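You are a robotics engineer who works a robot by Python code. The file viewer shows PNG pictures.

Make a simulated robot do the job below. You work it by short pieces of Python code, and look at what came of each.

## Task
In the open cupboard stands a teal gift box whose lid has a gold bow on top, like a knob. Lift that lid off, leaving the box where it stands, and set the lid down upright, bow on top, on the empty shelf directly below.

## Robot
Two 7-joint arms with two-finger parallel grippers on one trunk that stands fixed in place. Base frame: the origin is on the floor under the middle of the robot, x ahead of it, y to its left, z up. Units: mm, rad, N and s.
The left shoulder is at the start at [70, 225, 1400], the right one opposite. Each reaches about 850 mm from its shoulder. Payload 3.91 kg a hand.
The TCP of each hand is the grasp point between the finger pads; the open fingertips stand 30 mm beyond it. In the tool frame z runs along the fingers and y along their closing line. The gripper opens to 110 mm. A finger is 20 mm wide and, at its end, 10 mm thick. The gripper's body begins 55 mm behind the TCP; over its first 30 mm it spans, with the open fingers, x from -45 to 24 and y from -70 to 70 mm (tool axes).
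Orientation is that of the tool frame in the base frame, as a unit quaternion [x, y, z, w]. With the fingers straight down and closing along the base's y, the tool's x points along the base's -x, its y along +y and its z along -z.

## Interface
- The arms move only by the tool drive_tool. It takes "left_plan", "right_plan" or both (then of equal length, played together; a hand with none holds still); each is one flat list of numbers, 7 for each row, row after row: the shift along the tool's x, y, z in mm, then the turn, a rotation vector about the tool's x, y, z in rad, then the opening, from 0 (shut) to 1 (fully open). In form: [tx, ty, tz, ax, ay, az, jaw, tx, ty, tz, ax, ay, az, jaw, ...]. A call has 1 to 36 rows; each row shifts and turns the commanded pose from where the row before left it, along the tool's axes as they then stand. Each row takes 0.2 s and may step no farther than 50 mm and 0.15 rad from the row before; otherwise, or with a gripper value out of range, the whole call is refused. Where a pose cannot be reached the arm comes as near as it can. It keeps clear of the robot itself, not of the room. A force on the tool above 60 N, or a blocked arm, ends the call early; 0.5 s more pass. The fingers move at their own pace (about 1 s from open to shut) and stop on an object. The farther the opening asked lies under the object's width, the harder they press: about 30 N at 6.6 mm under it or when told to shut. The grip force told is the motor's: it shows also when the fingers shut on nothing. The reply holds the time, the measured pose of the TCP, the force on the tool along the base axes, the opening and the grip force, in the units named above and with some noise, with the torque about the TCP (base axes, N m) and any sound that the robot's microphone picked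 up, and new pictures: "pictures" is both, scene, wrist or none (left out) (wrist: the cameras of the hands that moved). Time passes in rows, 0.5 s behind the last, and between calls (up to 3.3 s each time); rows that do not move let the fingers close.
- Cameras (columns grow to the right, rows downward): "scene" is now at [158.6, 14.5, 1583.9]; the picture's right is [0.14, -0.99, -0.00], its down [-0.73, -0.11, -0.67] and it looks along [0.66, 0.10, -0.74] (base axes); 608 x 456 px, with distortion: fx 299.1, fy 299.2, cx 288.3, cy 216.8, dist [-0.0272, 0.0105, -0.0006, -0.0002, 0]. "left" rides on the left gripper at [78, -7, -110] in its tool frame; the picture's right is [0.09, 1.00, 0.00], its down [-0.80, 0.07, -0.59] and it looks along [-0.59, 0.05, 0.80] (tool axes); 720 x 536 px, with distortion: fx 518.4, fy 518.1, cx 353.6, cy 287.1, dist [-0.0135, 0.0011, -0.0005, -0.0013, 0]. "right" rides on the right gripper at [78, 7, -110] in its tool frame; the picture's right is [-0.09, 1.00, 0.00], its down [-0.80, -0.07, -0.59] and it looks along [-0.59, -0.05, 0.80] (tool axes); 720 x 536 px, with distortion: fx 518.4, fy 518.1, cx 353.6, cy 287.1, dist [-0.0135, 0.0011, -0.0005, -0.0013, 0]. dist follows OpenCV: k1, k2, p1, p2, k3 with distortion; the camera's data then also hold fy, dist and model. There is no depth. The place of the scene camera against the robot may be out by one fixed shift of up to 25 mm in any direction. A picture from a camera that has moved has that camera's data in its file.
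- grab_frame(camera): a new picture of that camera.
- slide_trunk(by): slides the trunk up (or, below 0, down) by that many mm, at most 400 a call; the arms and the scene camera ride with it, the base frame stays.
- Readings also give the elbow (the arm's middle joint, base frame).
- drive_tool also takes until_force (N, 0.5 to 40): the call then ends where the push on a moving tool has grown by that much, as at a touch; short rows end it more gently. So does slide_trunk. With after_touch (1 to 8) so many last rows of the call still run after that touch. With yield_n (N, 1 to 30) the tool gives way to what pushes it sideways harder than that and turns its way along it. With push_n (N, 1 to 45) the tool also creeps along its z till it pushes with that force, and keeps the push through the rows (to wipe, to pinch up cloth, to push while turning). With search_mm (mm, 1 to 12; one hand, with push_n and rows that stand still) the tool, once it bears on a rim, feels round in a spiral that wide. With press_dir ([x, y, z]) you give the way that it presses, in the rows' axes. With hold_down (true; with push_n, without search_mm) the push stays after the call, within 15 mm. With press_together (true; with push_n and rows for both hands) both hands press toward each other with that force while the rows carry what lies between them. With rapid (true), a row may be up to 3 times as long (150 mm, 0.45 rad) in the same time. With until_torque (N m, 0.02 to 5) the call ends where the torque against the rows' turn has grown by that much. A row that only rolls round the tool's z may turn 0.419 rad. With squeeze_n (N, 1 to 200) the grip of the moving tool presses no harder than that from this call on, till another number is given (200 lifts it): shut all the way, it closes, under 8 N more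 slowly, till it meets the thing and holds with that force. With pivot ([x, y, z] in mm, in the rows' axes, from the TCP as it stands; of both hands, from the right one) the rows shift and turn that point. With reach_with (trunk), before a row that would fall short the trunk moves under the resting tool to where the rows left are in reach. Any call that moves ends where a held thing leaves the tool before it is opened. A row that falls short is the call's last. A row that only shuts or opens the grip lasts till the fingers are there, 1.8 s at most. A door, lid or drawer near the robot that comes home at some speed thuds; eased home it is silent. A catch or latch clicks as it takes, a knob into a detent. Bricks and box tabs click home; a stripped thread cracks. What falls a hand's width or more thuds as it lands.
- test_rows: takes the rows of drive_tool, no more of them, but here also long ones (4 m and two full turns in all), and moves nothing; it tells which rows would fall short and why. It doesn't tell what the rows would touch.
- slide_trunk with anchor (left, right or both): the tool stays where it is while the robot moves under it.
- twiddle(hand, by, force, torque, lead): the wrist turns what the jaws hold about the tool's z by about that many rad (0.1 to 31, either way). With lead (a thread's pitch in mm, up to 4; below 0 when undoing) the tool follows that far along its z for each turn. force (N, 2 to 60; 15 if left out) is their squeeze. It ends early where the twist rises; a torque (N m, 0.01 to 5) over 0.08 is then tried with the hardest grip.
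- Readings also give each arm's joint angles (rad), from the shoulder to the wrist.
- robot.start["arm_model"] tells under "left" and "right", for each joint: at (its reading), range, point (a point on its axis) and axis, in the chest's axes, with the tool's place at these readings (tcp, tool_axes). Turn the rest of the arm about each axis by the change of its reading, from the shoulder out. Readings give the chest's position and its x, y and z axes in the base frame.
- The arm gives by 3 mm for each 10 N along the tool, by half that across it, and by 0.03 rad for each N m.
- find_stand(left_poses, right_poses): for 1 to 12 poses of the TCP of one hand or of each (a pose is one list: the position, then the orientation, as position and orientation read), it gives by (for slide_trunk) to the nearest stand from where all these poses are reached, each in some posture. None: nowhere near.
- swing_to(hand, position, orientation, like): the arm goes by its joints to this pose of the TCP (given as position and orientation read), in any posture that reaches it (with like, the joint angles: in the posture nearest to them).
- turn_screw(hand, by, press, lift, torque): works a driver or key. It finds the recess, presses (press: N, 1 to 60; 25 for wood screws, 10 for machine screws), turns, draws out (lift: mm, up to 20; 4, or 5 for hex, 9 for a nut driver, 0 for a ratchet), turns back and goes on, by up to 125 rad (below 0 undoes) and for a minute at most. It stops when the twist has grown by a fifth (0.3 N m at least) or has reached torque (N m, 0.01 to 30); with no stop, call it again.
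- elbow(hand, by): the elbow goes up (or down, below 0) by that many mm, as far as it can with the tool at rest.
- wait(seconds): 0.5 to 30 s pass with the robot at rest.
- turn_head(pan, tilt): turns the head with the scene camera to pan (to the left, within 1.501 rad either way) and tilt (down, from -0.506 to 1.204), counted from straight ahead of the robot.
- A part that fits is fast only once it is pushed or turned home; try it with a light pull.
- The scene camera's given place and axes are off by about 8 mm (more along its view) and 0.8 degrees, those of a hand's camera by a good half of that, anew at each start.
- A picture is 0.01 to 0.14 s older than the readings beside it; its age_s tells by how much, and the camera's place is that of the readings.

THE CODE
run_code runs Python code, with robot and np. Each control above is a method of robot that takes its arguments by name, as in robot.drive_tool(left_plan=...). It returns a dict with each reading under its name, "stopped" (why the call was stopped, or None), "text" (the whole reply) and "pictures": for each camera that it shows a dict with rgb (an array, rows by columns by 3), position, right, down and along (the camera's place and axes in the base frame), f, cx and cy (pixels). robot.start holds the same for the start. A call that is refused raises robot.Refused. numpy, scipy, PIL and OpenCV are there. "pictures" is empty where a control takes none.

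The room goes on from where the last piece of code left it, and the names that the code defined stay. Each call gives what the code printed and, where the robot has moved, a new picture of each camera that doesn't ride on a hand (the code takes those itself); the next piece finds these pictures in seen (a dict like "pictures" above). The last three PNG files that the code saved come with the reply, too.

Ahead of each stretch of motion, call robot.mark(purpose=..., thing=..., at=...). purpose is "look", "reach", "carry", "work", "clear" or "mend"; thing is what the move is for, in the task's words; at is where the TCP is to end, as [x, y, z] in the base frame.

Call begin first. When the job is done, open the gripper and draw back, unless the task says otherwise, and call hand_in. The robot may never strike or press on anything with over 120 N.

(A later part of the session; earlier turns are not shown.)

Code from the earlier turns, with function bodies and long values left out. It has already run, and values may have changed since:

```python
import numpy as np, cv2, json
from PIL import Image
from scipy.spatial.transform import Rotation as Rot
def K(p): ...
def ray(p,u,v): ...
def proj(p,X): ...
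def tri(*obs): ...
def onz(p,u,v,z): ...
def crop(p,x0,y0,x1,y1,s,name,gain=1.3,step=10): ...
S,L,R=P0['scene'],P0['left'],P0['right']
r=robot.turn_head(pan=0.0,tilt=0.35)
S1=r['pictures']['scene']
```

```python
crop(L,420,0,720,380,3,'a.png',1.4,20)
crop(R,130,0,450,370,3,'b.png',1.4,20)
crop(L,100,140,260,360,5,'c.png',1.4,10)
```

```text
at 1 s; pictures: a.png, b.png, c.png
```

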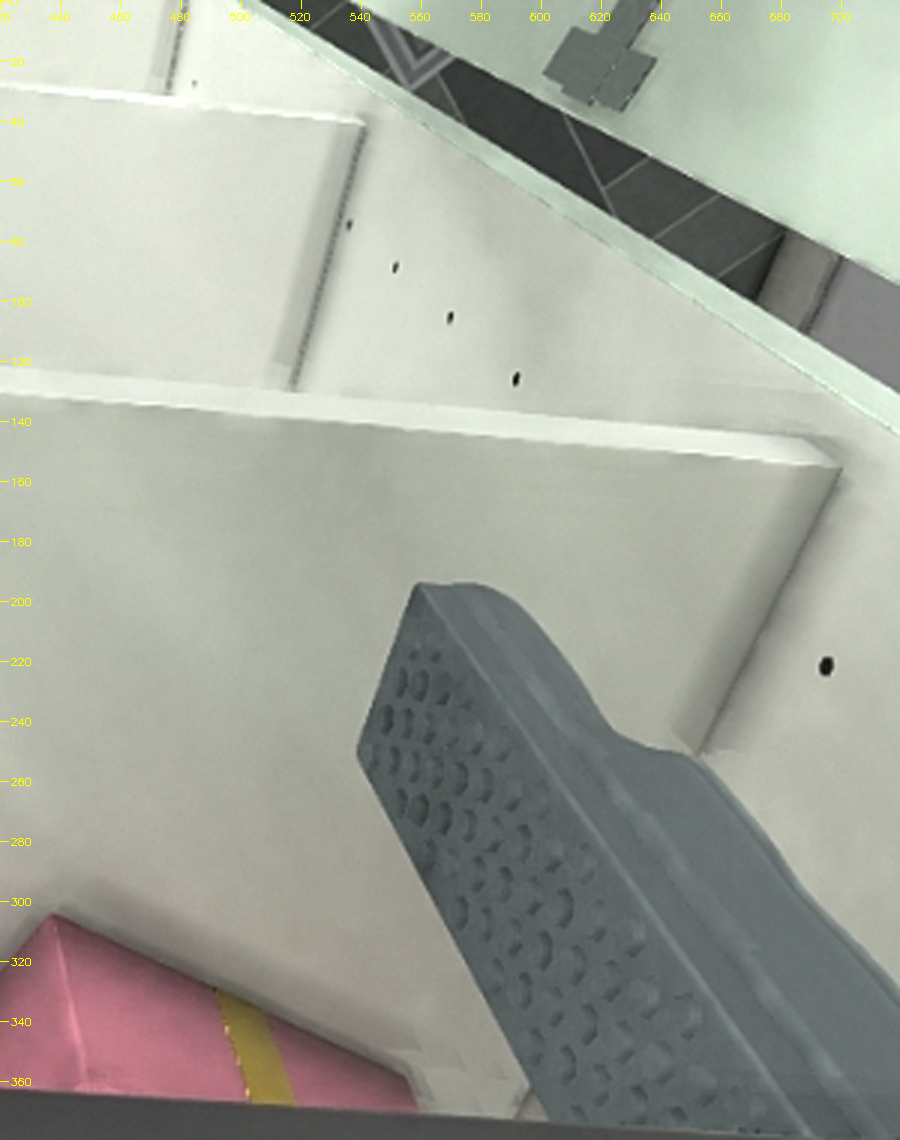

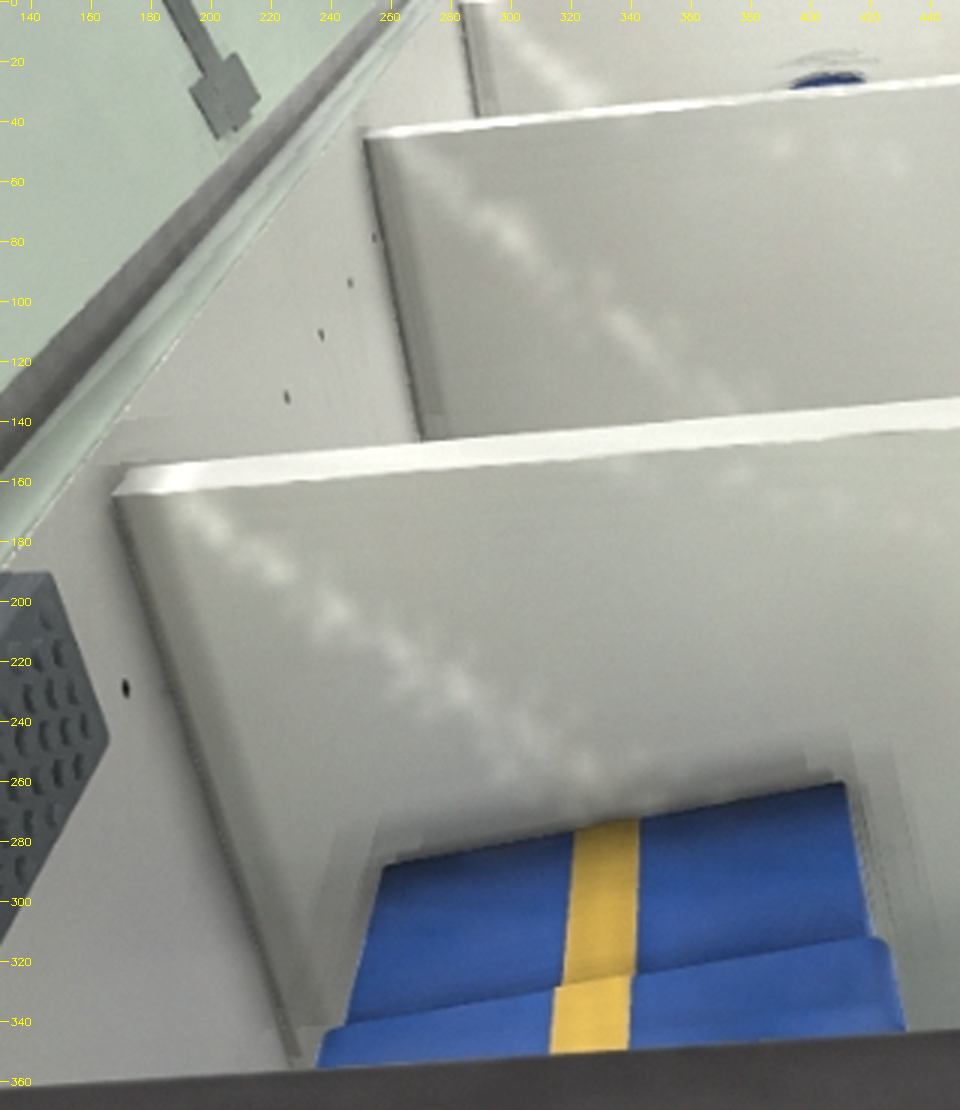

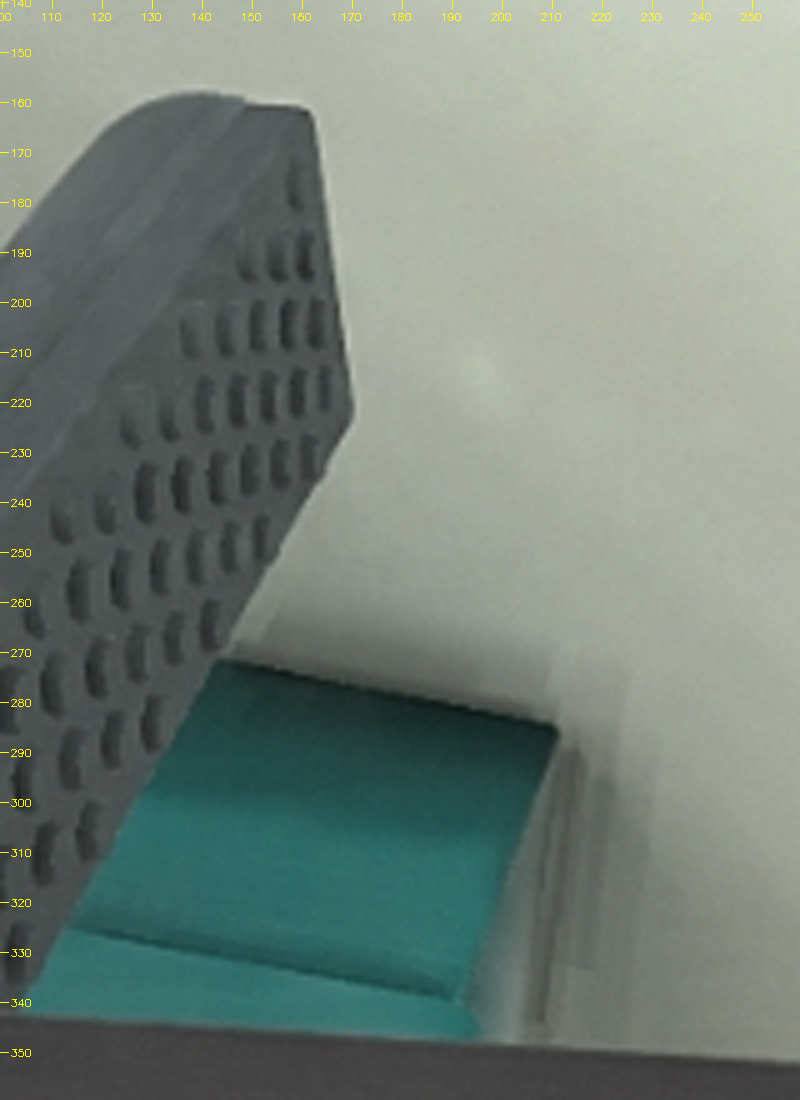

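```python
from scipy.optimize import least_squares
st=robot.start
TL=(np.array([521.0,169.4,1441.1]),Rot.from_quat([0.0005,1,-0.001,-0.0005]).as_matrix())
TR=(np.array([498.8,-214.9,1447.1]),Rot.from_quat([-0.001,1,0.001,0.001]).as_matrix())
def blob(p,u,v,r=4,dark=True):
    g=p['rgb'].astype(float).mean(2);u0,v0=int(round(u)),int(round(v))
    w=g[v0-r:v0+r+1,u0-r:u0+r+1];w=np.clip(np.median(w)-w-4,0,None)
    yy,xx=np.mgrid[v0-r:v0+r+1,u0-r:u0+r+1]
    return (float((w*xx).sum()/w.sum()),float((w*yy).sum()/w.sum()))
def corr(p,e,shift=np.zeros(3)):
    M=np.stack([p['right'],p['down'],p['along']],1)
    U,_,Vt=np.linalg.svd(M);M=U@Vt
    M2=M@Rot.from_rotvec(e[:3]).as_matrix()
    q=dict(p);q['position']=np.array(p['position'])+M@e[3:6]+shift
    q['right'],q['down'],q['along']=M2.T
    return q
names={}
def add(n,v): names[n]=np.atleast_1d(np.array(v,float))
add('eS',np.zeros(6));add('sh',np.zeros(3));add('eL',np.zeros(6));add('eR',np.zeros(6))
add('cup',[570,440,-365,0]) # front x, yl, yr, yaw
add('zs',[1540,1170,790,420]);add('depth',[330]);add('hole',[35,1230,64])
add('scr',[24,-68,25,45]);add('tip',[10,30])
add('box',[790,0,-0.1,135,135,90]);add('lid',[142,142,28])
add('pinkA',[749,272]);add('pinkB',[800,380]);add('blueA',[690,-190]);add('blueB',[700,-320])
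cams0={'S':(S,'eS'),'S1':(S1,'eS'),'L':(L,'eL'),'R':(R,'eR')}
def cupP(v,dx,y,z):
    xf,yl,yr,a=v['cup'];return np.array([xf+dx*np.cos(a)-y*np.sin(a),dx*np.sin(a)+y*np.cos(a),z])
def boxP(v,sx,sy,kind):
    x,y,a,d,w,h=v['box'];z=v['zs'][1]
    if kind!='b': d,w=v['lid'][:2];z+=h-(v['lid'][2] if kind=='lb' else 0)
    return np.array([x+sx*d/2*np.cos(a)-sy*w/2*np.sin(a),y+sx*d/2*np.sin(a)+sy*w/2*np.cos(a),z])
obs=[]
def O(c,uv,f,s=0.7): obs.append((c,np.array(uv,float),f,s))
def corner(i,side): return lambda v:cupP(v,0,v['cup'][1 if side=='l' else 2],v['zs'][i])
O('S',(122.3,185.3),corner(1,'l'));O('S1',(49.5,390.5),corner(1,'l'));O('L',(700,155.5),corner(1,'l'),1)
O('S',(532.7,224),corner(1,'r'));O('S1',(497.7,386.3),corner(1,'r'));O('R',(167.5,164.5),corner(1,'r'),1)
O('S',(174.5,282.5),corner(2,'l'));O('L',(541.5,41.5),corner(2,'l'),1)
O('S',(448.7,317),corner(2,'r'));O('R',(251.5,46),corner(2,'r'),1)
O('S',(202,333.5),corner(3,'l'));O('S',(408,361.5),corner(3,'r'))
O('S1',(566,170),corner(0,'r'),2)
def hole(k,side): return lambda v:cupP(v,v['hole'][0],v['cup'][1]+1 if side=='l' else v['cup'][2]-1,v['hole'][1]+k*v['hole'][2])
for c,p,side,lst in [('S',S,'l',[(0,125,162.7),(1,111.3,134.5),(2,95.3,101),(3,76,61),(4,51.7,11.7),(-2,148.5,207.7),(-3,156.3,226)]),
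  ('S',S,'r',[(0,533,199),(1,557,170),(2,586,134.7),(-2,496.3,243.7)]),
  ('S1',S1,'l',[(0,60.6,361),(1,50.6,332),(2,39.8,300),(3,28,265.6),(4,15.3,227.3),(-2,78.2,412.3)]),
  ('S1',S1,'r',[(0,488,357.7),(1,496.5,328.7),(2,505.7,297),(3,515.6,262.4),(-2,472.8,408.8)]),
  ('L',L,'l',[(0,695,221.5),(-2,591.7,125.7),(-3,570,105.3),(-4,551.5,88.5)]),
  ('R',R,'r',[(0,171.5,229),(-2,225.3,132),(-3,236.7,111),(-4,246.3,94)])]:
    for k,u,vv in lst:
        if k<0: continue
        O(c,blob(p,u,vv),hole(k,side),0.5)
def tool(T,f): return lambda v:T[0]+T[1]@np.array(f(v))
def tip(T,sx,sy): return tool(T,lambda v:[sx*v['tip'][0],sy*55,v['tip'][1]])
def scr(T,i): return tool(T,lambda v:[v['scr'][0],[v['scr'][3],v['scr'][2],-v['scr'][2],-v['scr'][3]][i],v['scr'][1]])
O('L',(559,194),tip(TL,1,1),2);O('L',(539,250),tip(TL,-1,1),2);O('L',(162,161),tip(TL,1,-1),2);O('L',(170.5,222),tip(TL,-1,-1),2)
O('R',(146,190),tip(TR,1,-1),2);O('R',(166,247),tip(TR,-1,-1),2);O('R',(539,158),tip(TR,1,1),2);O('R',(531,218),tip(TR,-1,1),2)
O('S1',(124.5,301.8),tip(TL,-1,1),1);O('S1',(203.7,311),tip(TL,1,-1),1);O('S1',(506,306),tip(TR,-1,-1),1);O('S1',(517.3,315.3),tip(TR,1,-1),1);O('S1',(426.5,316.3),tip(TR,1,1),1)
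O('S',(591.7,131.7),tip(TR,-1,-1),1);O('S',(602,141.3),tip(TR,1,-1),1)
for i,uv in enumerate([(102.5,249),(120.7,249),(165,249),(183.3,249)]):O('S1',uv,scr(TL,i))
for i,uv in enumerate([(455,251),(474.3,250.8),(521,250.5),(540.3,250.3)]):O('S1',uv,scr(TR,i))
for i,uv in enumerate([(146.6,25.6),(165.7,26.5),(213.5,28.3),(233.6,29)]):O('S',uv,scr(TL,i))
for i,uv in enumerate([(566.5,44.2),(594,45.2)]):O('S',uv,scr(TR,i))
O('L',(596,420),scr(TL,1),2);O('L',(174.5,397),scr(TL,2),2)
O('R',(106.5,409),scr(TR,2),2);O('R',(515,386),scr(TR,1),2);O('R',(691,375),scr(TR,0),2)
def B(sx,sy,k): return lambda v:boxP(v,sx,sy,k)
O('S',(301.4,156.2),B(-1,1,'b'));O('S',(362.2,167.3),B(-1,-1,'b'));O('S1',(258.2,332.2),B(-1,1,'b'));O('S1',(319.8,338.6),B(-1,-1,'b'));O('L',(211.5,285.3),B(-1,1,'b'),1)
O('S',(300.6,113.8),B(-1,1,'lt'),1);O('S',(373.8,125),B(-1,-1,'lt'),1);O('S',(317.3,85),B(1,1,'lt'),1);O('S',(380.3,93.3),B(1,-1,'lt'),1)
O('S1',(254.2,292.8),B(-1,1,'lt'),1);O('S1',(324.3,299),B(-1,-1,'lt'),1);O('S1',(268.7,260.5),B(1,1,'lt'),1);O('S1',(326.5,264.8),B(1,-1,'lt'),1)
O('S',(300.3,128),B(-1,1,'lb'),1);O('S',(370,139.5),B(-1,-1,'lb'),1);O('S1',(255,305.3),B(-1,1,'lb'),1);O('S1',(322.7,311.7),B(-1,-1,'lb'),1)
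def F(n): return lambda v:np.r_[v[n],v['zs'][1]]
O('S',(219,148.5),F('pinkA'));O('S1',(171.7,330.7),F('pinkA'));O('L',(437.5,304),F('pinkA'),1)
O('S',(178.5,132),F('pinkB'));O('S1',(128.8,315),F('pinkB'));O('L',(556,358),F('pinkB'),1.5)
O('S',(423.7,179.8),F('blueA'));O('S1',(381.8,346),F('blueA'));O('R',(411.3,260.3),F('blueA'),1)
O('S',(487.7,179.8),F('blueB'));O('S1',(441.5,339),F('blueB'));O('R',(258,288.3),F('blueB'),1)
def unpack(x):
    v={};i=0
    for n,a in names.items(): v[n]=x[i:i+len(a)];i+=len(a)
    return v
extra=[]
def res(x,show=False):
    v=unpack(x);r=[]
    C={c:corr(p,v[e],v['sh'] if e=='eS' else np.zeros(3)) for c,(p,e) in cams0.items()}
    for c,uv,f,s in obs:
        d=proj(C[c],f(v))[0]-uv;r+=list(d/s)
        if show and np.abs(d/s).max()>1.8: print(c,uv.round(1),d.round(1))
    r+=list(v['eS'][:3]/0.009)+list(v['eS'][3:]/6)+list(v['sh']/12)
    for e in('eL','eR'): r+=list(v[e][:3]/0.006)+list(v[e][3:]/3.5)
    r+=[(v['depth'][0]-330)/50,(v['tip'][0]-10)/1,(v['tip'][1]-30)/1]
    for f in extra: r+=list(f(v))
    return np.array(r)
def solve():
    global V,C,sol
    x0=np.concatenate(list(names.values()))
    sol=least_squares(res,x0,loss='soft_l1',x_scale='jac')
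    V=unpack(sol.x);res(sol.x,True)
    sd=unpack(np.sqrt(np.diag(np.linalg.pinv(sol.jac.T@sol.jac))))
    for n in V: print(n,V[n].round(3),'+-',sd[n].round(3));names[n]=V[n].copy()
    C={c:corr(p,V[e],V['sh'] if e=='eS' else np.zeros(3)) for c,(p,e) in cams0.items()}
    print('cost',sol.cost,len(sol.fun))
np.set_printoptions(suppress=True,linewidth=160)
solve()
```

```text
S1 [508.4 297.7] [-2.5 -0.4]
S1 [518.  262.5] [-2.1  0.2]
eS [ 0.011  0.004  0.005 -0.64  -5.961 -0.253] +- [0.002 0.001 0.001 5.463 1.643 1.091]
sh [11.007  7.483  4.542] +- [0.916 5.486 2.18 ]
eL [-0.     0.002 -0.001 -2.079  1.774  8.727] +- [0.002 0.002 0.002 0.223 0.705 0.975]
eR [-0.005 -0.001 -0.003  4.702  4.259  8.837] +- [0.002 0.002 0.003 0.251 0.711 0.969]
cup [ 566.318  409.074 -349.143    0.001] +- [1.139 1.437 1.215 0.001]
zs [1577.772 1208.403  838.037  469.456] +- [2.745 1.832 3.317 6.608]
depth [330.] +- [50.]
hole [  37.383 1233.485   63.913] +- [0.524 1.749 0.273]
scr [ 22.272 -62.714  25.088  45.713] +- [0.41  1.094 0.181 0.26 ]
tip [ 9.49  29.812] +- [0.216 1.006]
box [760.11   -5.112  -0.161 129.951 129.935  99.113] +- [ 6.393  0.802  0.007 12.857  1.292  3.647]
lid [135.534 137.772  30.133] +- [3.485 1.955 1.61 ]
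pinkA [709.592 253.911] +- [1.927 1.098]
pinkB [762.039 371.642] +- [2.515 1.783]
blueA [ 662.661 -179.548] +- [1.712 0.85 ]
blueB [ 679.798 -307.172] +- [1.843 1.293]
cost 26.42661060183996 214
at 1 s; pictures: none, as the robot has not moved
```

```python
bx,by,ba=V['box'][:3];zt=V['zs'][1]+V['box'][5]
ex=np.array([np.cos(ba),np.sin(ba),0]);ey=np.array([-np.sin(ba),np.cos(ba),0]);c0=np.array([bx,by,zt])
def onmid(p,u,v):
    o,d=ray(p,u,v);X=o+d*((c0-o)@ex)/(d@ex);return np.array([(X-c0)@ey,X[2]-zt]).round(1)
for n,uv in dict(lend=(271.5,272),rend=(315,273),ktop=(293.3,266.6),kl=(289.5,271),kr=(297.3,271),kbot=(293.3,278.5),ltop=(281,268.5)).items(): print('S1',n,onmid(C['S1'],*uv))
for n,uv in dict(lend=(319.5,96),rend=(367.5,99.5),ktop=(344.5,90.2),kl=(339.5,95),kr=(348.7,95),kbot=(342.5,103.5),ltop=(330,92)).items(): print('S',n,onmid(C['S'],*uv))
AM=st['arm_model']
def fk(side,q,chest=np.array([6.3,-0.5,1399.8]),CA=np.array(st['chest axes']).T):
    m=AM[side];Rm=np.eye(3);t=np.zeros(3);pts=[];axs=[]
    for i in range(7):
        p=np.array(m['point'][i]);a=np.array(m['axis'][i]);a=a/np.linalg.norm(a)
        pts.append(Rm@p+t);axs.append(Rm@a)
        Ri=Rot.from_rotvec(a*(q[i]-m['at'][i])).as_matrix()
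        t=t+Rm@(p-Ri@p);Rm=Rm@Ri
    tcp=Rm@np.array(m['tcp'])+t;TA=Rm@np.array(m['tool_axes']).T
    return chest+CA@tcp,CA@TA,chest+np.array(pts)@CA.T,np.array(axs)@CA.T
q0=np.array(st['left_joint angles'])
print(fk('left',q0))
print(fk('left',np.array([0,0,0,0,0,0,0.])))
def ori(th,yaw):
    z=np.array([np.cos(th)*np.cos(yaw),np.cos(th)*np.sin(yaw),-np.sin(th)]);y=np.array([-np.sin(yaw),np.cos(yaw),0])
    return np.stack([np.cross(y,z),y,z],1)
rng_=np.array(AM['left']['range'])
def ik(p,Rm,qs,w=0.02,side='left',chest=np.array([6.3,-0.5,1399.8])):
    def f(q):
        t,A,_,_=fk(side,q,chest)
        return np.r_[(t-p)/10,Rot.from_matrix(A@Rm.T).as_rotvec()*30,(q-qs)*w]
    s=least_squares(f,np.clip(qs,rng_[:,0]+1e-3,rng_[:,1]-1e-3),bounds=(rng_[:,0],rng_[:,1]))
    return s.x,np.linalg.norm(s.fun[:6])
Rg=ori(np.radians(32),ba);pg=c0-15*ex+[0,0,27]
rs=np.random.default_rng(0);sols=[]
for i in range(40):
    q,e=ik(pg,Rg,rs.uniform(rng_[:,0],rng_[:,1]))
    if e<0.05: sols.append(q)
for q in sorted(sols,key=lambda q:fk('left',q)[2][3][2]):
    P=fk('left',q)[2];print(q.round(2),'elbow',P[3].round(),'j5',P[4].round(),'j6',P[5].round())
```

```text
S1 lend [47.7  9.7]
S1 rend [-46.8  15.4]
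S1 ktop [-0.2 27. ]
S1 kl [ 8.  15.6]
S1 kr [-8.8 17. ]
S1 kbot [-0.3 -2.2]
S1 ltop [26.6 20.1]
S lend [48.5  7.8]
S rend [-47.1  14.3]
S ktop [-0.2 26.3]
S kl [ 8.4 15.5]
S kr [-9.6 18. ]
S kbot [ 0.2 -1. ]
S ltop [27.9 18.9]
(array([ 516.90524366,  168.81336198, 1441.70581725]), array([[-1.00003587, -0.00030097,  0.00180987],
       [-0.00030081,  1.00000024,  0.00006215],
       [-0.00181   ,  0.00005711, -1.00003567]]), array([[  70.6327    ,  154.78706   , 1399.96743   ],
       [  70.64671582,  224.78706   , 1399.98142993],
       [ 113.25918814,  238.06292228, 1478.16297075],
       [ 227.68578706,  257.20260478, 1654.37336602],
       [ 474.77309363,  114.00600231, 1661.22491058],
       [ 516.60535381,  168.82058085, 1631.71233906],
       [ 516.68689744,  168.81849729, 1576.71048164]]), array([[-0.00019918, -1.00000002, -0.        ],
       [-0.87782149,  0.00018107,  0.47900545],
       [-0.47387983, -0.14743167, -0.86816958],
       [ 0.46962438,  0.79169267, -0.39074399],
       [-0.23693311, -0.31331833, -0.91962487],
       [-0.7956072 ,  0.60582066, -0.00141657],
       [-0.00180982, -0.00006215,  1.00000679]]))
(array([ 70.70302373, 224.8366943 , 549.92983185]), array([[-1.00003749,  0.00033565, -0.00011503],
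       [ 0.00033572,  1.00000023,  0.00003961],
       [ 0.00011493,  0.00003507, -1.0000373 ]]), array([[  70.6327    ,  154.78706   , 1399.96743   ],
       [  70.65328524,  224.78705866, 1399.9551061 ],
       [  70.70574531,  224.7964592 , 1309.93053326],
       [  90.68551826,  224.77620787, 1099.90508739],
       [  70.6868928 ,  224.81772113,  814.94072346],
       [  70.73559504,  224.85366839,  739.93658276],
       [  70.74454743,  224.84485663,  684.93466628]]), array([[-0.00019918, -1.00000002, -0.        ],
       [ 1.0000084 , -0.00019488,  0.00007588],
       [ 0.00002153, -0.00006533,  1.00000842],
       [-0.00020738, -1.00000001, -0.00010199],
       [ 1.0000084 , -0.00022077, -0.00007551],
       [-0.00022895, -1.00000001, -0.00005519],
       [ 0.00011503, -0.00003961,  1.00000842]]))
[ 0.93 -0.4  -0.23  1.21  0.66 -1.11 -0.48] elbow [ 302.  103. 1251.] j5 [ 522.    2. 1402.] j6 [ 586.   23. 1435.]
[ 1.03 -0.02 -0.51  1.26 -0.32 -1.21  0.73] elbow [ 336.  209. 1260.] j5 [ 544.   77. 1405.] j6 [ 586.   23. 1435.]
[ 1.06  0.01 -0.54  1.25 -0.42 -1.19  0.85] elbow [ 340.  217. 1267.] j5 [ 547.   82. 1411.] j6 [ 586.   23. 1435.]
[ 1.09  0.04 -0.57  1.24 -0.51 -1.17  0.97] elbow [ 345.  225. 1276.] j5 [ 550.   86. 1417.] j6 [ 586.   23. 1435.]
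[ 1.1   0.05 -0.59  1.23 -0.54 -1.16  1.02] elbow [ 346.  228. 1280.] j5 [ 552.   88. 1420.] j6 [ 586.   23. 1435.]
[ 1.59  0.24 -1.3   1.15 -0.91 -0.68  1.95] elbow [ 367.  277. 1411.] j5 [ 554.   73. 1481.] j6 [ 586.   23. 1435.]
[ 1.62  0.24 -1.35  1.15 -0.91 -0.65  1.99] elbow [ 366.  277. 1419.] j5 [ 553.   71. 1482.] j6 [ 586.   23. 1435.]
[ 1.63  0.24 -1.37  1.15 -0.91 -0.64  2.  ] elbow [ 366.  278. 1422.] j5 [ 552.   70. 1483.] j6 [ 586.   23. 1435.]
[ 1.7   0.24 -1.48  1.15 -0.9  -0.57  2.09] elbow [ 364.  277. 1439.] j5 [ 550.   65. 1486.] j6 [ 586.   23. 1435.]
[ 2.04  0.14 -2.07  1.2  -0.73 -0.24  2.53] elbow [ 342.  249. 1526.] j5 [ 535.   42. 1486.] j6 [ 586.   23. 1435.]
[ 2.08  0.12 -2.13  1.2  -0.7  -0.2   2.59] elbow [ 338.  243. 1536.] j5 [ 533.   40. 1485.] j6 [ 586.   23. 1435.]
at 1 s; pictures: none, as the robot has not moved
```

```python
def onx(p,u,v,x):
    o,d=ray(p,u,v);return (o+d*(x-o[0])/d[0]).round()
print('cam cube',[onx(C['S1'],*uv,435) for uv in [(88,220),(126,215),(105,199),(105,235)]])
print('housing L',[onx(C['S1'],*uv,480) for uv in [(160,42),(190,50),(215,125),(180,148)]])
print('housing R',[onx(C['S1'],*uv,455) for uv in [(500,22),(465,38),(432,115),(470,140)]])
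print('upper shelf front',[onx(C['S1'],*uv,566.3) for uv in [(300,170.5),(300,185)]])
print('back wall',onz(C['S1'],240,280.5,1208.4),onz(C['S1'],345,280.5,1208.4))
for z in (10,12,14): print(z,[onz(C[c],*uv,zt+z) for c,uv in [('S1',(271.5,272)),('S1',(315,273)),('S',(319.5,96)),('S',(367.5,99.5))]])
def rows_between(poses,jaws):
    out=[]
    for (p0,R0),(p1,R1),j in zip(poses[:-1],poses[1:],jaws):
        out+=list(R0.T@(p1-p0))+list(Rot.from_matrix(R0.T@R1).as_rotvec())+[j]
    return [float(x) for x in out]
def slerp(R0,R1,s): return R0@Rot.from_rotvec(s*Rot.from_matrix(R0.T@R1).as_rotvec()).as_matrix()
Rg=ori(np.radians(30),-0.05);ppre=np.array([610,3,1365.])
n=10
poses=[(TL[0]+(ppre-TL[0])*s,slerp(TL[1],Rg,s)) for s in np.linspace(0,1,n+1)]
t=robot.test_rows(left_plan=rows_between(poses,[1]*n));print(t)
print(robot.find_stand(left_poses=[[745,-5,1334]+list(Rot.from_matrix(Rg).as_quat()),[680,0,895]+list(Rot.from_matrix(Rg).as_quat()),[450,20,1380]+list(Rot.from_matrix(Rg).as_quat())]))
```

```text
cam cube [array([ 435.,  178., 1562.]), array([ 435.,  144., 1567.]), array([ 435.,  160., 1581.]), array([ 435.,  166., 1548.])]
housing L [array([ 480.,  113., 1704.]), array([ 480.,   89., 1698.]), array([ 480.,   73., 1637.]), array([ 480.,  107., 1617.])]
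housing R [array([ 455., -155., 1713.]), array([ 455., -130., 1702.]), array([ 455., -113., 1646.]), array([ 455., -149., 1626.])]
upper shelf front [array([ 566.,   -9., 1578.]), array([ 566.,   -9., 1560.])]
back wall [ 909.7  137.7 1208.4] [ 906.4 -150.6 1208.4]
10 [array([ 767.2,   41.9, 1317.5]), array([ 761.9,  -52.2, 1317.5]), array([ 763.2,   42.6, 1317.5]), array([ 761.7,  -52.8, 1317.5])]
12 [array([ 763.8,   41.7, 1319.5]), array([ 758.5,  -51.9, 1319.5]), array([ 759. ,   42.5, 1319.5]), array([ 757.4,  -52.2, 1319.5])]
14 [array([ 760.3,   41.5, 1321.5]), array([ 755.1,  -51.5, 1321.5]), array([ 754.7,   42.3, 1321.5]), array([ 753.1,  -51.7, 1321.5])]
{'stopped': None, 'text': 'every row is in reach', 'every row is in reach': '', 'pictures': {}}
{'stopped': None, 'text': 'by: -200.0', 'by': -200.0, 'pictures': {}}
at 1 s; pictures: scene
```

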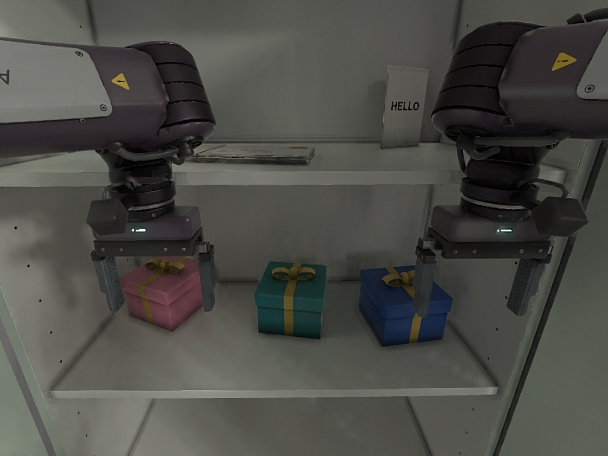

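```python
def Q(Rm): return [float(x) for x in Rot.from_matrix(Rm).as_quat()]
for th,yaw in [(30,-0.05),(30,-0.3),(30,-0.5)]:
    Rm=ori(np.radians(th),yaw)
    for p in [[745,-5,1334],[680,0,895],[660,30,895],[640,50,895],[450,20,1380],[450,60,1380],[450,20,1150],[450,20,940]]:
        print(th,yaw,p,robot.find_stand(left_poses=[p+Q(Rm)])['text'])
```

```text
30 -0.05 [745, -5, 1334] by: 0.0
30 -0.05 [680, 0, 895] by: -300.0
30 -0.05 [660, 30, 895] by: -200.0
30 -0.05 [640, 50, 895] by: -200.0
30 -0.05 [450, 20, 1380] by: 0.0
30 -0.05 [450, 60, 1380] by: 0.0
30 -0.05 [450, 20, 1150] by: 0.0
30 -0.05 [450, 20, 940] by: 0.0
30 -0.3 [745, -5, 1334] by: 0.0
30 -0.3 [680, 0, 895] by: -200.0
30 -0.3 [660, 30, 895] by: -200.0
30 -0.3 [640, 50, 895] by: -100.0
30 -0.3 [450, 20, 1380] by: 0.0
30 -0.3 [450, 60, 1380] by: 0.0
30 -0.3 [450, 20, 1150] by: 0.0
30 -0.3 [450, 20, 940] by: 0.0
30 -0.5 [745, -5, 1334] by: 0.0
30 -0.5 [680, 0, 895] by: -200.0
30 -0.5 [660, 30, 895] by: -200.0
30 -0.5 [640, 50, 895] by: -200.0
30 -0.5 [450, 20, 1380] by: 0.0
30 -0.5 [450, 60, 1380] by: 0.0
30 -0.5 [450, 20, 1150] by: 0.0
30 -0.5 [450, 20, 940] by: 0.0
at 1 s; pictures: scene
```

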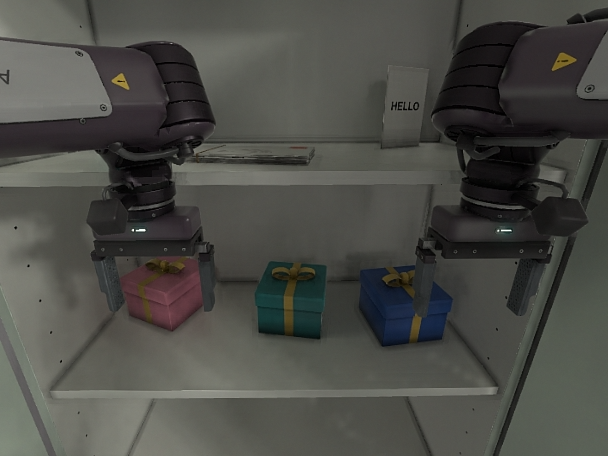

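```python
crop(S,130,330,450,456,4,'a.png',1.8)
crop(S1,400,110,608,330,5,'b.png',2.5)
for z in (0,80):
    print(z,'left door bottom',[onz(C['S'],*uv,z) for uv in [(214,385),(190,423),(170,455)]])
    print(z,'right door bottom',[onz(C['S'],*uv,z) for uv in [(385,402),(403,455)]])
print('bottom board',onx(C['S'],218,368,566),onx(C['S'],383,391,566))
Rg=ori(np.radians(30),-0.05)
for ppre in ([560,5,1365],[610,3,1365]):
  sols=[]
  for i in range(25):
    q,e=ik(np.array(ppre,float),Rg,rs.uniform(rng_[:,0],rng_[:,1]))
    if e<0.05: sols.append(q)
  for q in sorted(sols,key=lambda q:fk('left',q)[2][3][2]):
    P=fk('left',q)[2]
    path=[fk('left',q0+(q-q0)*s) for s in np.linspace(0,1,21)]
    print(q.round(2),'elbow',P[3].round(),'j5',P[4].round(),'| max elbow y',max(a[2][3][1] for a in path).round(),'max tcp x',max(a[0][0] for a in path).round(),'min tcp y',min(a[0][1] for a in path).round())
```

```text
0 left door bottom [array([494.8, 430.4,   0. ]), array([330.7, 490.4,   0. ]), array([209.7, 533.7,   0. ])]
0 right door bottom [array([ 534.8, -378. ,    0. ]), array([ 345.7, -439.1,    0. ])]
80 left door bottom [array([478.7, 410. ,  80. ]), array([322.8, 466.9,  80. ]), array([207.9, 508.1,  80. ])]
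80 right door bottom [array([ 516.7, -357.9,   80. ]), array([ 337.1, -415.8,   80. ])]
bottom board [566. 428.  23.] [ 566. -358.   56.]
[ 0.77  0.03 -0.56  1.99 -0.52 -1.74  1.04] elbow [ 292.  224. 1197.] j5 [ 391.   77. 1421.] | max elbow y 257.0 max tcp x 560.0 min tcp y -242.0
[ 0.78  0.06 -0.6   1.99 -0.4  -1.73  0.97] elbow [ 294.  233. 1199.] j5 [ 388.   75. 1418.] | max elbow y 257.0 max tcp x 560.0 min tcp y -242.0
[ 0.83  0.14 -0.72  2.   -0.07 -1.72  0.77] elbow [ 301.  253. 1208.] j5 [ 381.   66. 1408.] | max elbow y 257.0 max tcp x 562.0 min tcp y -243.0
[ 0.85  0.16 -0.76  2.    0.07 -1.72  0.69] elbow [ 304.  260. 1214.] j5 [ 379.   61. 1405.] | max elbow y 260.0 max tcp x 564.0 min tcp y -243.0
[ 0.88  0.19 -0.82  2.    0.22 -1.72  0.59] elbow [ 309.  266. 1221.] j5 [ 377.   56. 1401.] | max elbow y 266.0 max tcp x 567.0 min tcp y -242.0
[ 0.95  0.22 -0.92  1.99  0.5  -1.73  0.43] elbow [ 318.  276. 1237.] j5 [ 374.   45. 1396.] | max elbow y 276.0 max tcp x 578.0 min tcp y -240.0
[ 1.06  0.25 -1.07  1.96  0.86 -1.77  0.21] elbow [ 332.  282. 1263.] j5 [ 373.   30. 1390.] | max elbow y 282.0 max tcp x 595.0 min tcp y -232.0
[ 1.23  0.27 -1.26  1.9   1.26 -1.85 -0.01] elbow [ 350.  286. 1306.] j5 [ 378.   13. 1387.] | max elbow y 286.0 max tcp x 618.0 min tcp y -219.0
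[ 2.89 -0.2  -2.49  1.99 -0.53 -0.1  -2.73] elbow [ 157.  153. 1679.] j5 [ 334.   13. 1503.] | max elbow y 257.0 max tcp x 581.0 min tcp y 5.0
[ 0.86  0.07 -0.61  1.83 -0.3  -1.61  0.89] elbow [ 309.  235. 1217.] j5 [ 428.   71. 1418.] | max elbow y 257.0 max tcp x 610.0 min tcp y -240.0
[ 0.86  0.05 -0.57  1.82 -0.49 -1.61  1.03] elbow [ 309.  229. 1217.] j5 [ 432.   76. 1425.] | max elbow y 257.0 max tcp x 610.0 min tcp y -233.0
[ 0.86  0.04 -0.55  1.81 -0.53 -1.62  1.06] elbow [ 310.  228. 1218.] j5 [ 434.   77. 1427.] | max elbow y 257.0 max tcp x 610.0 min tcp y -231.0
[ 0.87  0.09 -0.66  1.83 -0.11 -1.61  0.75] elbow [ 309.  240. 1218.] j5 [ 423.   64. 1411.] | max elbow y 257.0 max tcp x 610.0 min tcp y -246.0
[ 0.87  0.02 -0.52  1.8  -0.7  -1.62  1.18] elbow [ 311.  221. 1219.] j5 [ 438.   81. 1434.] | max elbow y 257.0 max tcp x 610.0 min tcp y -224.0
[ 0.88  0.11 -0.73  1.83  0.14 -1.61  0.57] elbow [ 312.  245. 1221.] j5 [ 419.   53. 1404.] | max elbow y 257.0 max tcp x 612.0 min tcp y -254.0
[ 0.88  0.11 -0.73  1.83  0.15 -1.61  0.56] elbow [ 312.  245. 1221.] j5 [ 418.   53. 1404.] | max elbow y 257.0 max tcp x 612.0 min tcp y -254.0
[ 0.88 -0.01 -0.47  1.77 -0.87 -1.63  1.31] elbow [ 313.  213. 1222.] j5 [ 444.   84. 1441.] | max elbow y 257.0 max tcp x 610.0 min tcp y -215.0
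[ 0.91  0.12 -0.81  1.82  0.43 -1.61  0.36] elbow [ 316.  247. 1228.] j5 [ 415.   39. 1398.] | max elbow y 257.0 max tcp x 615.0 min tcp y -260.0
[ 1.74  0.32 -1.35  1.66 -1.47 -0.81  2.73] elbow [ 357.  301. 1454.] j5 [ 427.   34. 1529.] | max elbow y 301.0 max tcp x 610.0 min tcp y 3.0
[ 1.74  0.32 -1.35  1.66 -1.47 -0.81  2.73] elbow [ 357.  301. 1454.] j5 [ 427.   34. 1529.] | max elbow y 301.0 max tcp x 610.0 min tcp y 3.0
[ 2.17  0.28 -1.87  1.72 -1.17 -0.48  2.95] elbow [ 316.  288. 1562.] j5 [ 405.   20. 1523.] | max elbow y 288.0 max tcp x 612.0 min tcp y 3.0
[ 2.68 -0.09 -2.46  1.8  -0.64 -0.13 -2.94] elbow [ 218.  185. 1659.] j5 [ 386.   12. 1506.] | max elbow y 257.0 max tcp x 617.0 min tcp y 3.0
[ 2.73 -0.17 -2.53  1.81 -0.55 -0.1  -2.87] elbow [ 202.  163. 1663.] j5 [ 385.   12. 1503.] | max elbow y 257.0 max tcp x 618.0 min tcp y 3.0
at 1 s; pictures: a.png, b.png
```

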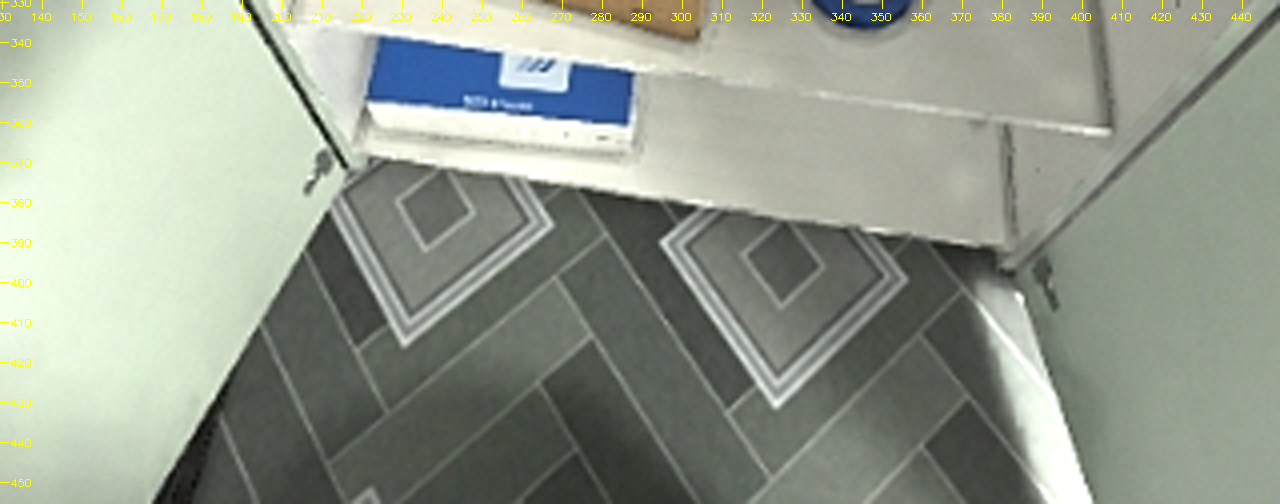

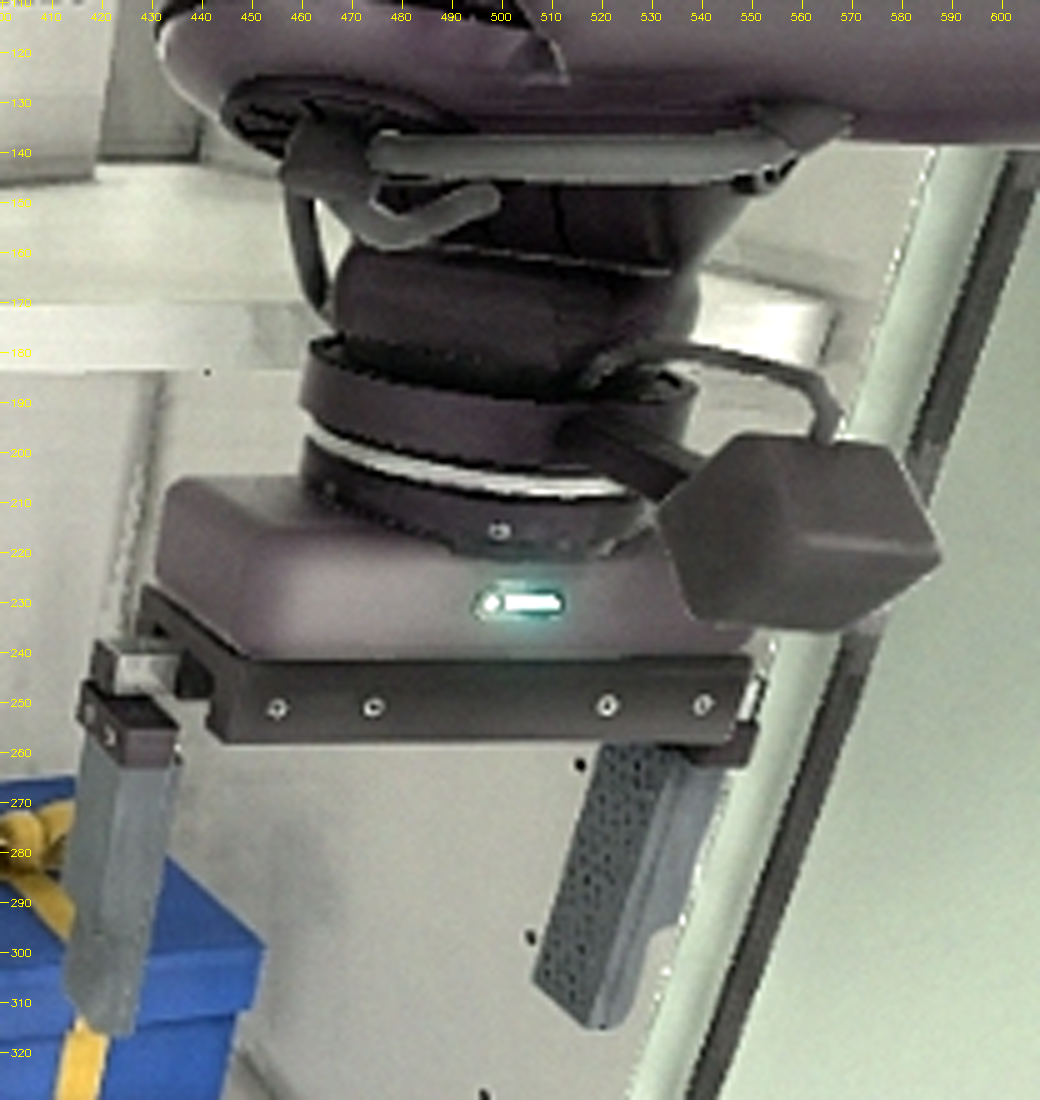

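```python
def follow(q,poses,chest=np.array([10.4,0,1399.3]),sub=6):
    qs=[q]
    for (p0,R0),(p1,R1) in zip(poses[:-1],poses[1:]):
        for s in np.linspace(0,1,sub+1)[1:]:
            q,e=ik(p0+(p1-p0)*s,slerp(R0,R1,s),q,w=0.3,chest=chest)
        qs.append(q)
        if e>0.2: print('   short',p1.round(),round(e,2))
    return qs
def clear_edge(q,chest,edge=(566,1560)):
    P=fk('left',q,chest)[2];pts=np.concatenate([np.linspace(P[a],P[b],12) for a,b in[(3,4),(4,5),(5,6)]])
    return min(np.hypot(max(edge[0]-p[0],0),max(edge[1]-p[2],0)) for p in pts)
ch=np.array([10.4,0,1399.3])
for th in (22,26,30):
    t_=np.radians(th);Rg=ori(t_,-0.05)
    h=3+10*np.cos(t_)+30*np.sin(t_)
    pg=np.array([759+12-30*np.cos(t_),-4,zt+h])
    key=[TL,(np.array([560,5,1380.]),Rg),(pg+[-60,3,15],Rg),(pg,Rg),(pg+[0,0,40],Rg),(pg+[-150,10,40],Rg),(np.array([450,20,1350.]),Rg)]
    qs=follow(q0,key,sub=10)
    print(th,robot.test_rows(left_plan=rows_between(key,[1]*6))['text'])
    for k,q in zip(key,qs):
        P=fk('left',q,ch)[2];print('  ',k[0].round(),q.round(2),'elb',P[3].round(),'j5',P[4].round(),'clr',round(clear_edge(q,ch)))
```

```text
short [ 560.    5. 1380.] 1.17
   short [ 450.   20. 1350.] 7.33
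22 left hand would fall short: row 1, 6 (row 1: joint 5, 7 at its end (1 is at the shoulder); short by 23.0 mm and 0.157 rad; another posture of the arm reaches the last pose; with reach_with the robot looks for a place from which the rows are in reach)
   [ 521.  169. 1441.] [ 2.64  0.15 -2.5   1.28 -1.46  1.17  2.22] elb [ 232.  258. 1654.] j5 [ 479.  115. 1661.] clr 45
   [ 560.    5. 1380.] [ 1.94  0.37 -1.54  1.92 -1.47 -0.8   3.  ] elb [ 342.  315. 1504.] j5 [ 364.   31. 1521.] clr 178
   [ 683.   -1. 1346.] [ 1.86  0.31 -1.71  1.53 -0.98 -0.79  2.56] elb [ 355.  297. 1481.] j5 [ 477.   39. 1478.] clr 121
   [ 743.   -4. 1331.] [ 1.83  0.22 -1.79  1.28 -0.77 -0.69  2.39] elb [ 363.  272. 1472.] j5 [ 528.   39. 1456.] clr 110
   [ 743.   -4. 1371.] [ 1.88  0.21 -1.74  1.25 -0.85 -0.65  2.39] elb [ 359.  270. 1487.] j5 [ 526.   38. 1495.] clr 76
   [ 593.    6. 1371.] [ 1.94  0.35 -1.6   1.83 -1.38 -0.81  2.94] elb [ 344.  309. 1503.] j5 [ 390.   27. 1511.] clr 169
   [ 450.   20. 1350.] [ 1.83  0.62 -1.45  2.32 -1.47 -0.84  3.  ] elb [ 321.  384. 1466.] j5 [ 298.  100. 1488.] clr 255
   short [ 560.    5. 1380.] 0.94
   short [ 450.   20. 1350.] 7.23
26 left hand would fall short: row 1, 6 (row 1: joint 5, 7 at its end (1 is at the shoulder); short by 12.0 mm and 0.07 rad; another posture of the arm reaches the last pose; with reach_with the robot looks for a place from which the rows are in reach)
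   [ 521.  169. 1441.] [ 2.64  0.15 -2.5   1.28 -1.46  1.17  2.22] elb [ 232.  258. 1654.] j5 [ 479.  115. 1661.] clr 45
   [ 560.    5. 1380.] [ 1.99  0.36 -1.56  1.89 -1.47 -0.69  3.  ] elb [ 338.  312. 1516.] j5 [ 365.   28. 1532.] clr 170
   [ 684.   -1. 1348.] [ 1.88  0.29 -1.69  1.48 -1.04 -0.7   2.58] elb [ 355.  291. 1488.] j5 [ 481.   35. 1493.] clr 108
   [ 744.   -4. 1333.] [ 1.84  0.2  -1.76  1.22 -0.85 -0.61  2.4 ] elb [ 363.  265. 1476.] j5 [ 534.   36. 1472.] clr 94
   [ 744.   -4. 1373.] [ 1.89  0.19 -1.72  1.19 -0.92 -0.57  2.4 ] elb [ 359.  261. 1492.] j5 [ 531.   34. 1510.] clr 61
   [ 594.    6. 1373.] [ 1.97  0.34 -1.6   1.8  -1.38 -0.71  2.93] elb [ 341.  307. 1512.] j5 [ 394.   27. 1524.] clr 158
   [ 450.   20. 1350.] [ 1.89  0.61 -1.46  2.29 -1.47 -0.7   3.  ] elb [ 318.  381. 1483.] j5 [ 300.   97. 1503.] clr 243
   short [ 560.    5. 1380.] 0.63
   short [ 450.   20. 1350.] 7.03
30 left hand would fall short: row 6 (row 6: joint 5, 7 at its end (1 is at the shoulder); short by 113.0 mm and 0.0 rad; another posture of the arm reaches the last pose; with reach_with the robot looks for a place from which the rows are in reach)
   [ 521.  169. 1441.] [ 2.64  0.15 -2.5   1.28 -1.46  1.17  2.22] elb [ 232.  258. 1654.] j5 [ 479.  115. 1661.] clr 45
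   [ 560.    5. 1380.] [ 2.03  0.35 -1.57  1.86 -1.47 -0.58  3.  ] elb [ 334.  308. 1527.] j5 [ 367.   25. 1543.] clr 163
   [ 685.   -1. 1349.] [ 1.92  0.26 -1.7   1.43 -1.08 -0.6   2.6 ] elb [ 353.  284. 1497.] j5 [ 486.   31. 1506.] clr 96
   [ 745.   -4. 1334.] [ 1.87  0.16 -1.76  1.16 -0.91 -0.52  2.42] elb [ 362.  255. 1483.] j5 [ 539.   31. 1486.] clr 79
   [ 745.   -4. 1374.] [ 1.92  0.15 -1.72  1.12 -0.97 -0.47  2.41] elb [ 357.  250. 1499.] j5 [ 537.   29. 1525.] clr 46
   [ 595.    6. 1374.] [ 2.01  0.33 -1.62  1.76 -1.37 -0.6   2.91] elb [ 338.  304. 1522.] j5 [ 398.   26. 1536.] clr 147
   [ 450.   20. 1350.] [ 1.96  0.59 -1.48  2.25 -1.47 -0.57  3.  ] elb [ 315.  377. 1499.] j5 [ 302.   92. 1518.] clr 233
at 1 s; pictures: scene
```

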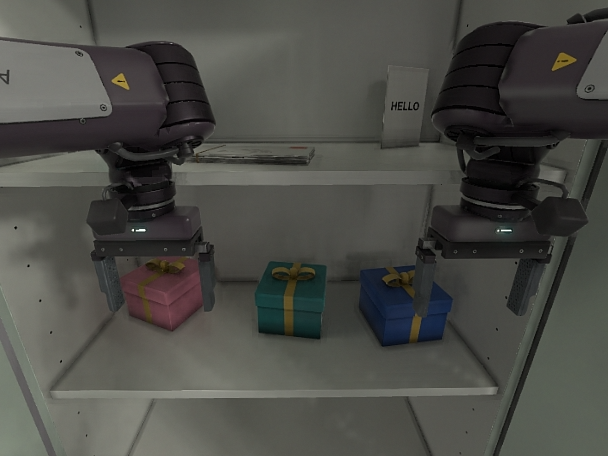

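```python
th=np.radians(23.5);Rg=ori(th,-0.05)
h=3+10*np.cos(th)+30*np.sin(th)
pg=np.array([759+11-30*np.cos(th),-4,zt+h]);print(pg)
base=[TL,(np.array([560,80,1405.]),slerp(TL[1],Rg,0.65)),(np.array([625,3,1360.]),Rg),(pg+[-50,2,12],Rg),(pg,Rg),(pg+[0,0,38],Rg),(pg+[-120,15,38],Rg)]
print(robot.test_rows(left_plan=rows_between(base,[1]*6))['text'])
qb=follow(q0,base,sub=10)
for k,q in zip(base,qb):
    P=fk('left',q,ch)[2];print('  ',k[0].round(),q.round(2),'elb',P[3].round(),'j5',P[4].round(),'clr',round(clear_edge(q,ch)))
for y in (20,70,120,170):
  for yaw in (-0.05,-0.3,-0.55):
    for z in (1360,):
        e=(np.array([450,y,z*1.]),ori(th,yaw))
        txt=robot.test_rows(left_plan=rows_between(base+[e],[1]*7))['text']
        q=follow(qb[-1],[base[-1],e],sub=8)[-1];P=fk('left',q,ch)[2]
        print(y,yaw,z,q.round(2),'elb',P[3].round(),txt[:110])
```

```text
[ 742.48819777   -4.         1331.64921721]
every row is in reach
   [ 521.  169. 1441.] [ 2.64  0.15 -2.5   1.28 -1.46  1.17  2.22] elb [ 232.  258. 1654.] j5 [ 479.  115. 1661.] clr 45
   [ 560.   80. 1405.] [ 2.62  0.4  -2.15  1.87 -1.03  0.14  2.98] elb [ 225.  326. 1639.] j5 [ 372.   86. 1591.] clr 113
   [ 625.    3. 1360.] [ 2.22  0.24 -1.99  1.75 -1.06 -0.58  3.  ] elb [ 316.  279. 1571.] j5 [ 410.   20. 1498.] clr 160
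   [ 692.   -2. 1344.] [ 2.13  0.17 -2.07  1.5  -0.87 -0.54  2.82] elb [ 333.  259. 1549.] j5 [ 475.   21. 1479.] clr 122
   [ 742.   -4. 1332.] [ 2.05  0.1  -2.12  1.28 -0.75 -0.47  2.7 ] elb [ 346.  238. 1528.] j5 [ 520.   22. 1462.] clr 108
   [ 742.   -4. 1370.] [ 2.1   0.1  -2.08  1.26 -0.79 -0.41  2.69] elb [ 339.  239. 1543.] j5 [ 517.   21. 1498.] clr 79
   [ 622.   11. 1370.] [ 2.25  0.27 -1.99  1.77 -1.06 -0.56  3.  ] elb [ 309.  287. 1578.] j5 [ 406.   28. 1507.] clr 152
   short [ 450.   20. 1360.] 7.33
20 -0.05 1360 [ 1.9   0.62 -1.45  2.3  -1.47 -0.73  3.  ] elb [ 316.  383. 1485.] left hand would fall short: row 7 (row 7: joint 5, 7 at its end (1 is at the shoulder); short by 118.0 mm and 
   short [ 450.   20. 1360.] 1.62
20 -0.3 1360 [ 1.9   0.61 -1.41  2.39 -1.47 -0.71  3.  ] elb [ 317.  381. 1485.] left hand would fall short: row 7 (row 7: joint 5, 7 at its end (1 is at the shoulder); short by 46.0 mm and 0
20 -0.55 1360 [ 2.39  0.79 -1.96  2.47 -0.76 -0.54  2.66] elb [ 233.  425. 1558.] every row is in reach
   short [ 450.   70. 1360.] 5.6
70 -0.05 1360 [ 1.93  0.79 -1.46  2.42 -1.47 -0.7   3.  ] elb [ 285.  424. 1482.] left hand would fall short: row 7 (row 7: joint 5, 7 at its end (1 is at the shoulder); short by 116.0 mm and 
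70 -0.3 1360 [ 2.02  0.78 -1.49  2.51 -1.4  -0.65  3.  ] elb [ 279.  423. 1498.] every row is in reach
   short [ 450.   70. 1360.] 0.26
70 -0.55 1360 [ 1.73  1.1  -1.3   2.51 -0.99 -0.51  2.35] elb [ 226.  484. 1428.] every row is in reach
   short [ 450.  120. 1360.] 3.44
120 -0.05 1360 [ 1.99  0.94 -1.49  2.51 -1.47 -0.65  3.  ] elb [ 251.  455. 1481.] left hand would fall short: row 7 (row 7: joint 5, 7 at its end (1 is at the shoulder); short by 119.0 mm and 
   short [ 450.  120. 1360.] 1.4
120 -0.3 1360 [ 1.48  0.97 -0.95  2.51 -1.47 -0.64  2.65] elb [ 257.  464. 1395.] left hand would fall short: row 7 (row 7: joint 4 at its end (1 is at the shoulder); short by 18.0 mm and 0.01
   short [ 450.  120. 1360.] 0.33
120 -0.55 1360 [ 0.74  0.83 -0.14  2.51 -1.47 -0.49  2.05] elb [ 227.  444. 1261.] left hand would fall short: row 7 (row 7: joint 4 at its end (1 is at the shoulder); short by 15.0 mm and 0.03
   short [ 450.  170. 1360.] 2.28
170 -0.05 1360 [ 2.1   1.01 -1.57  2.51 -1.47 -0.6   3.  ] elb [ 228.  469. 1488.] left hand would fall short: row 7 (row 7: joint 5, 7 at its end (1 is at the shoulder); short by 95.0 mm and 0
   short [ 450.  170. 1360.] 2.01
170 -0.3 1360 [ 0.89  1.04 -0.29  2.51 -1.47 -0.55  2.3 ] elb [ 210.  480. 1315.] left hand would fall short: row 7 (row 7: joint 4 at its end (1 is at the shoulder); short by 34.0 mm and 0.03
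   short [ 450.  170. 1360.] 1.05
170 -0.55 1360 [ 2.65  1.59 -2.27  2.51 -0.75 -0.17  1.99] elb [  91.  526. 1402.] left hand would fall short: row 7 (row 7: joint 4 at its end (1 is at the shoulder); short by 21.0 mm and 0.03
at 1 s; pictures: scene
```

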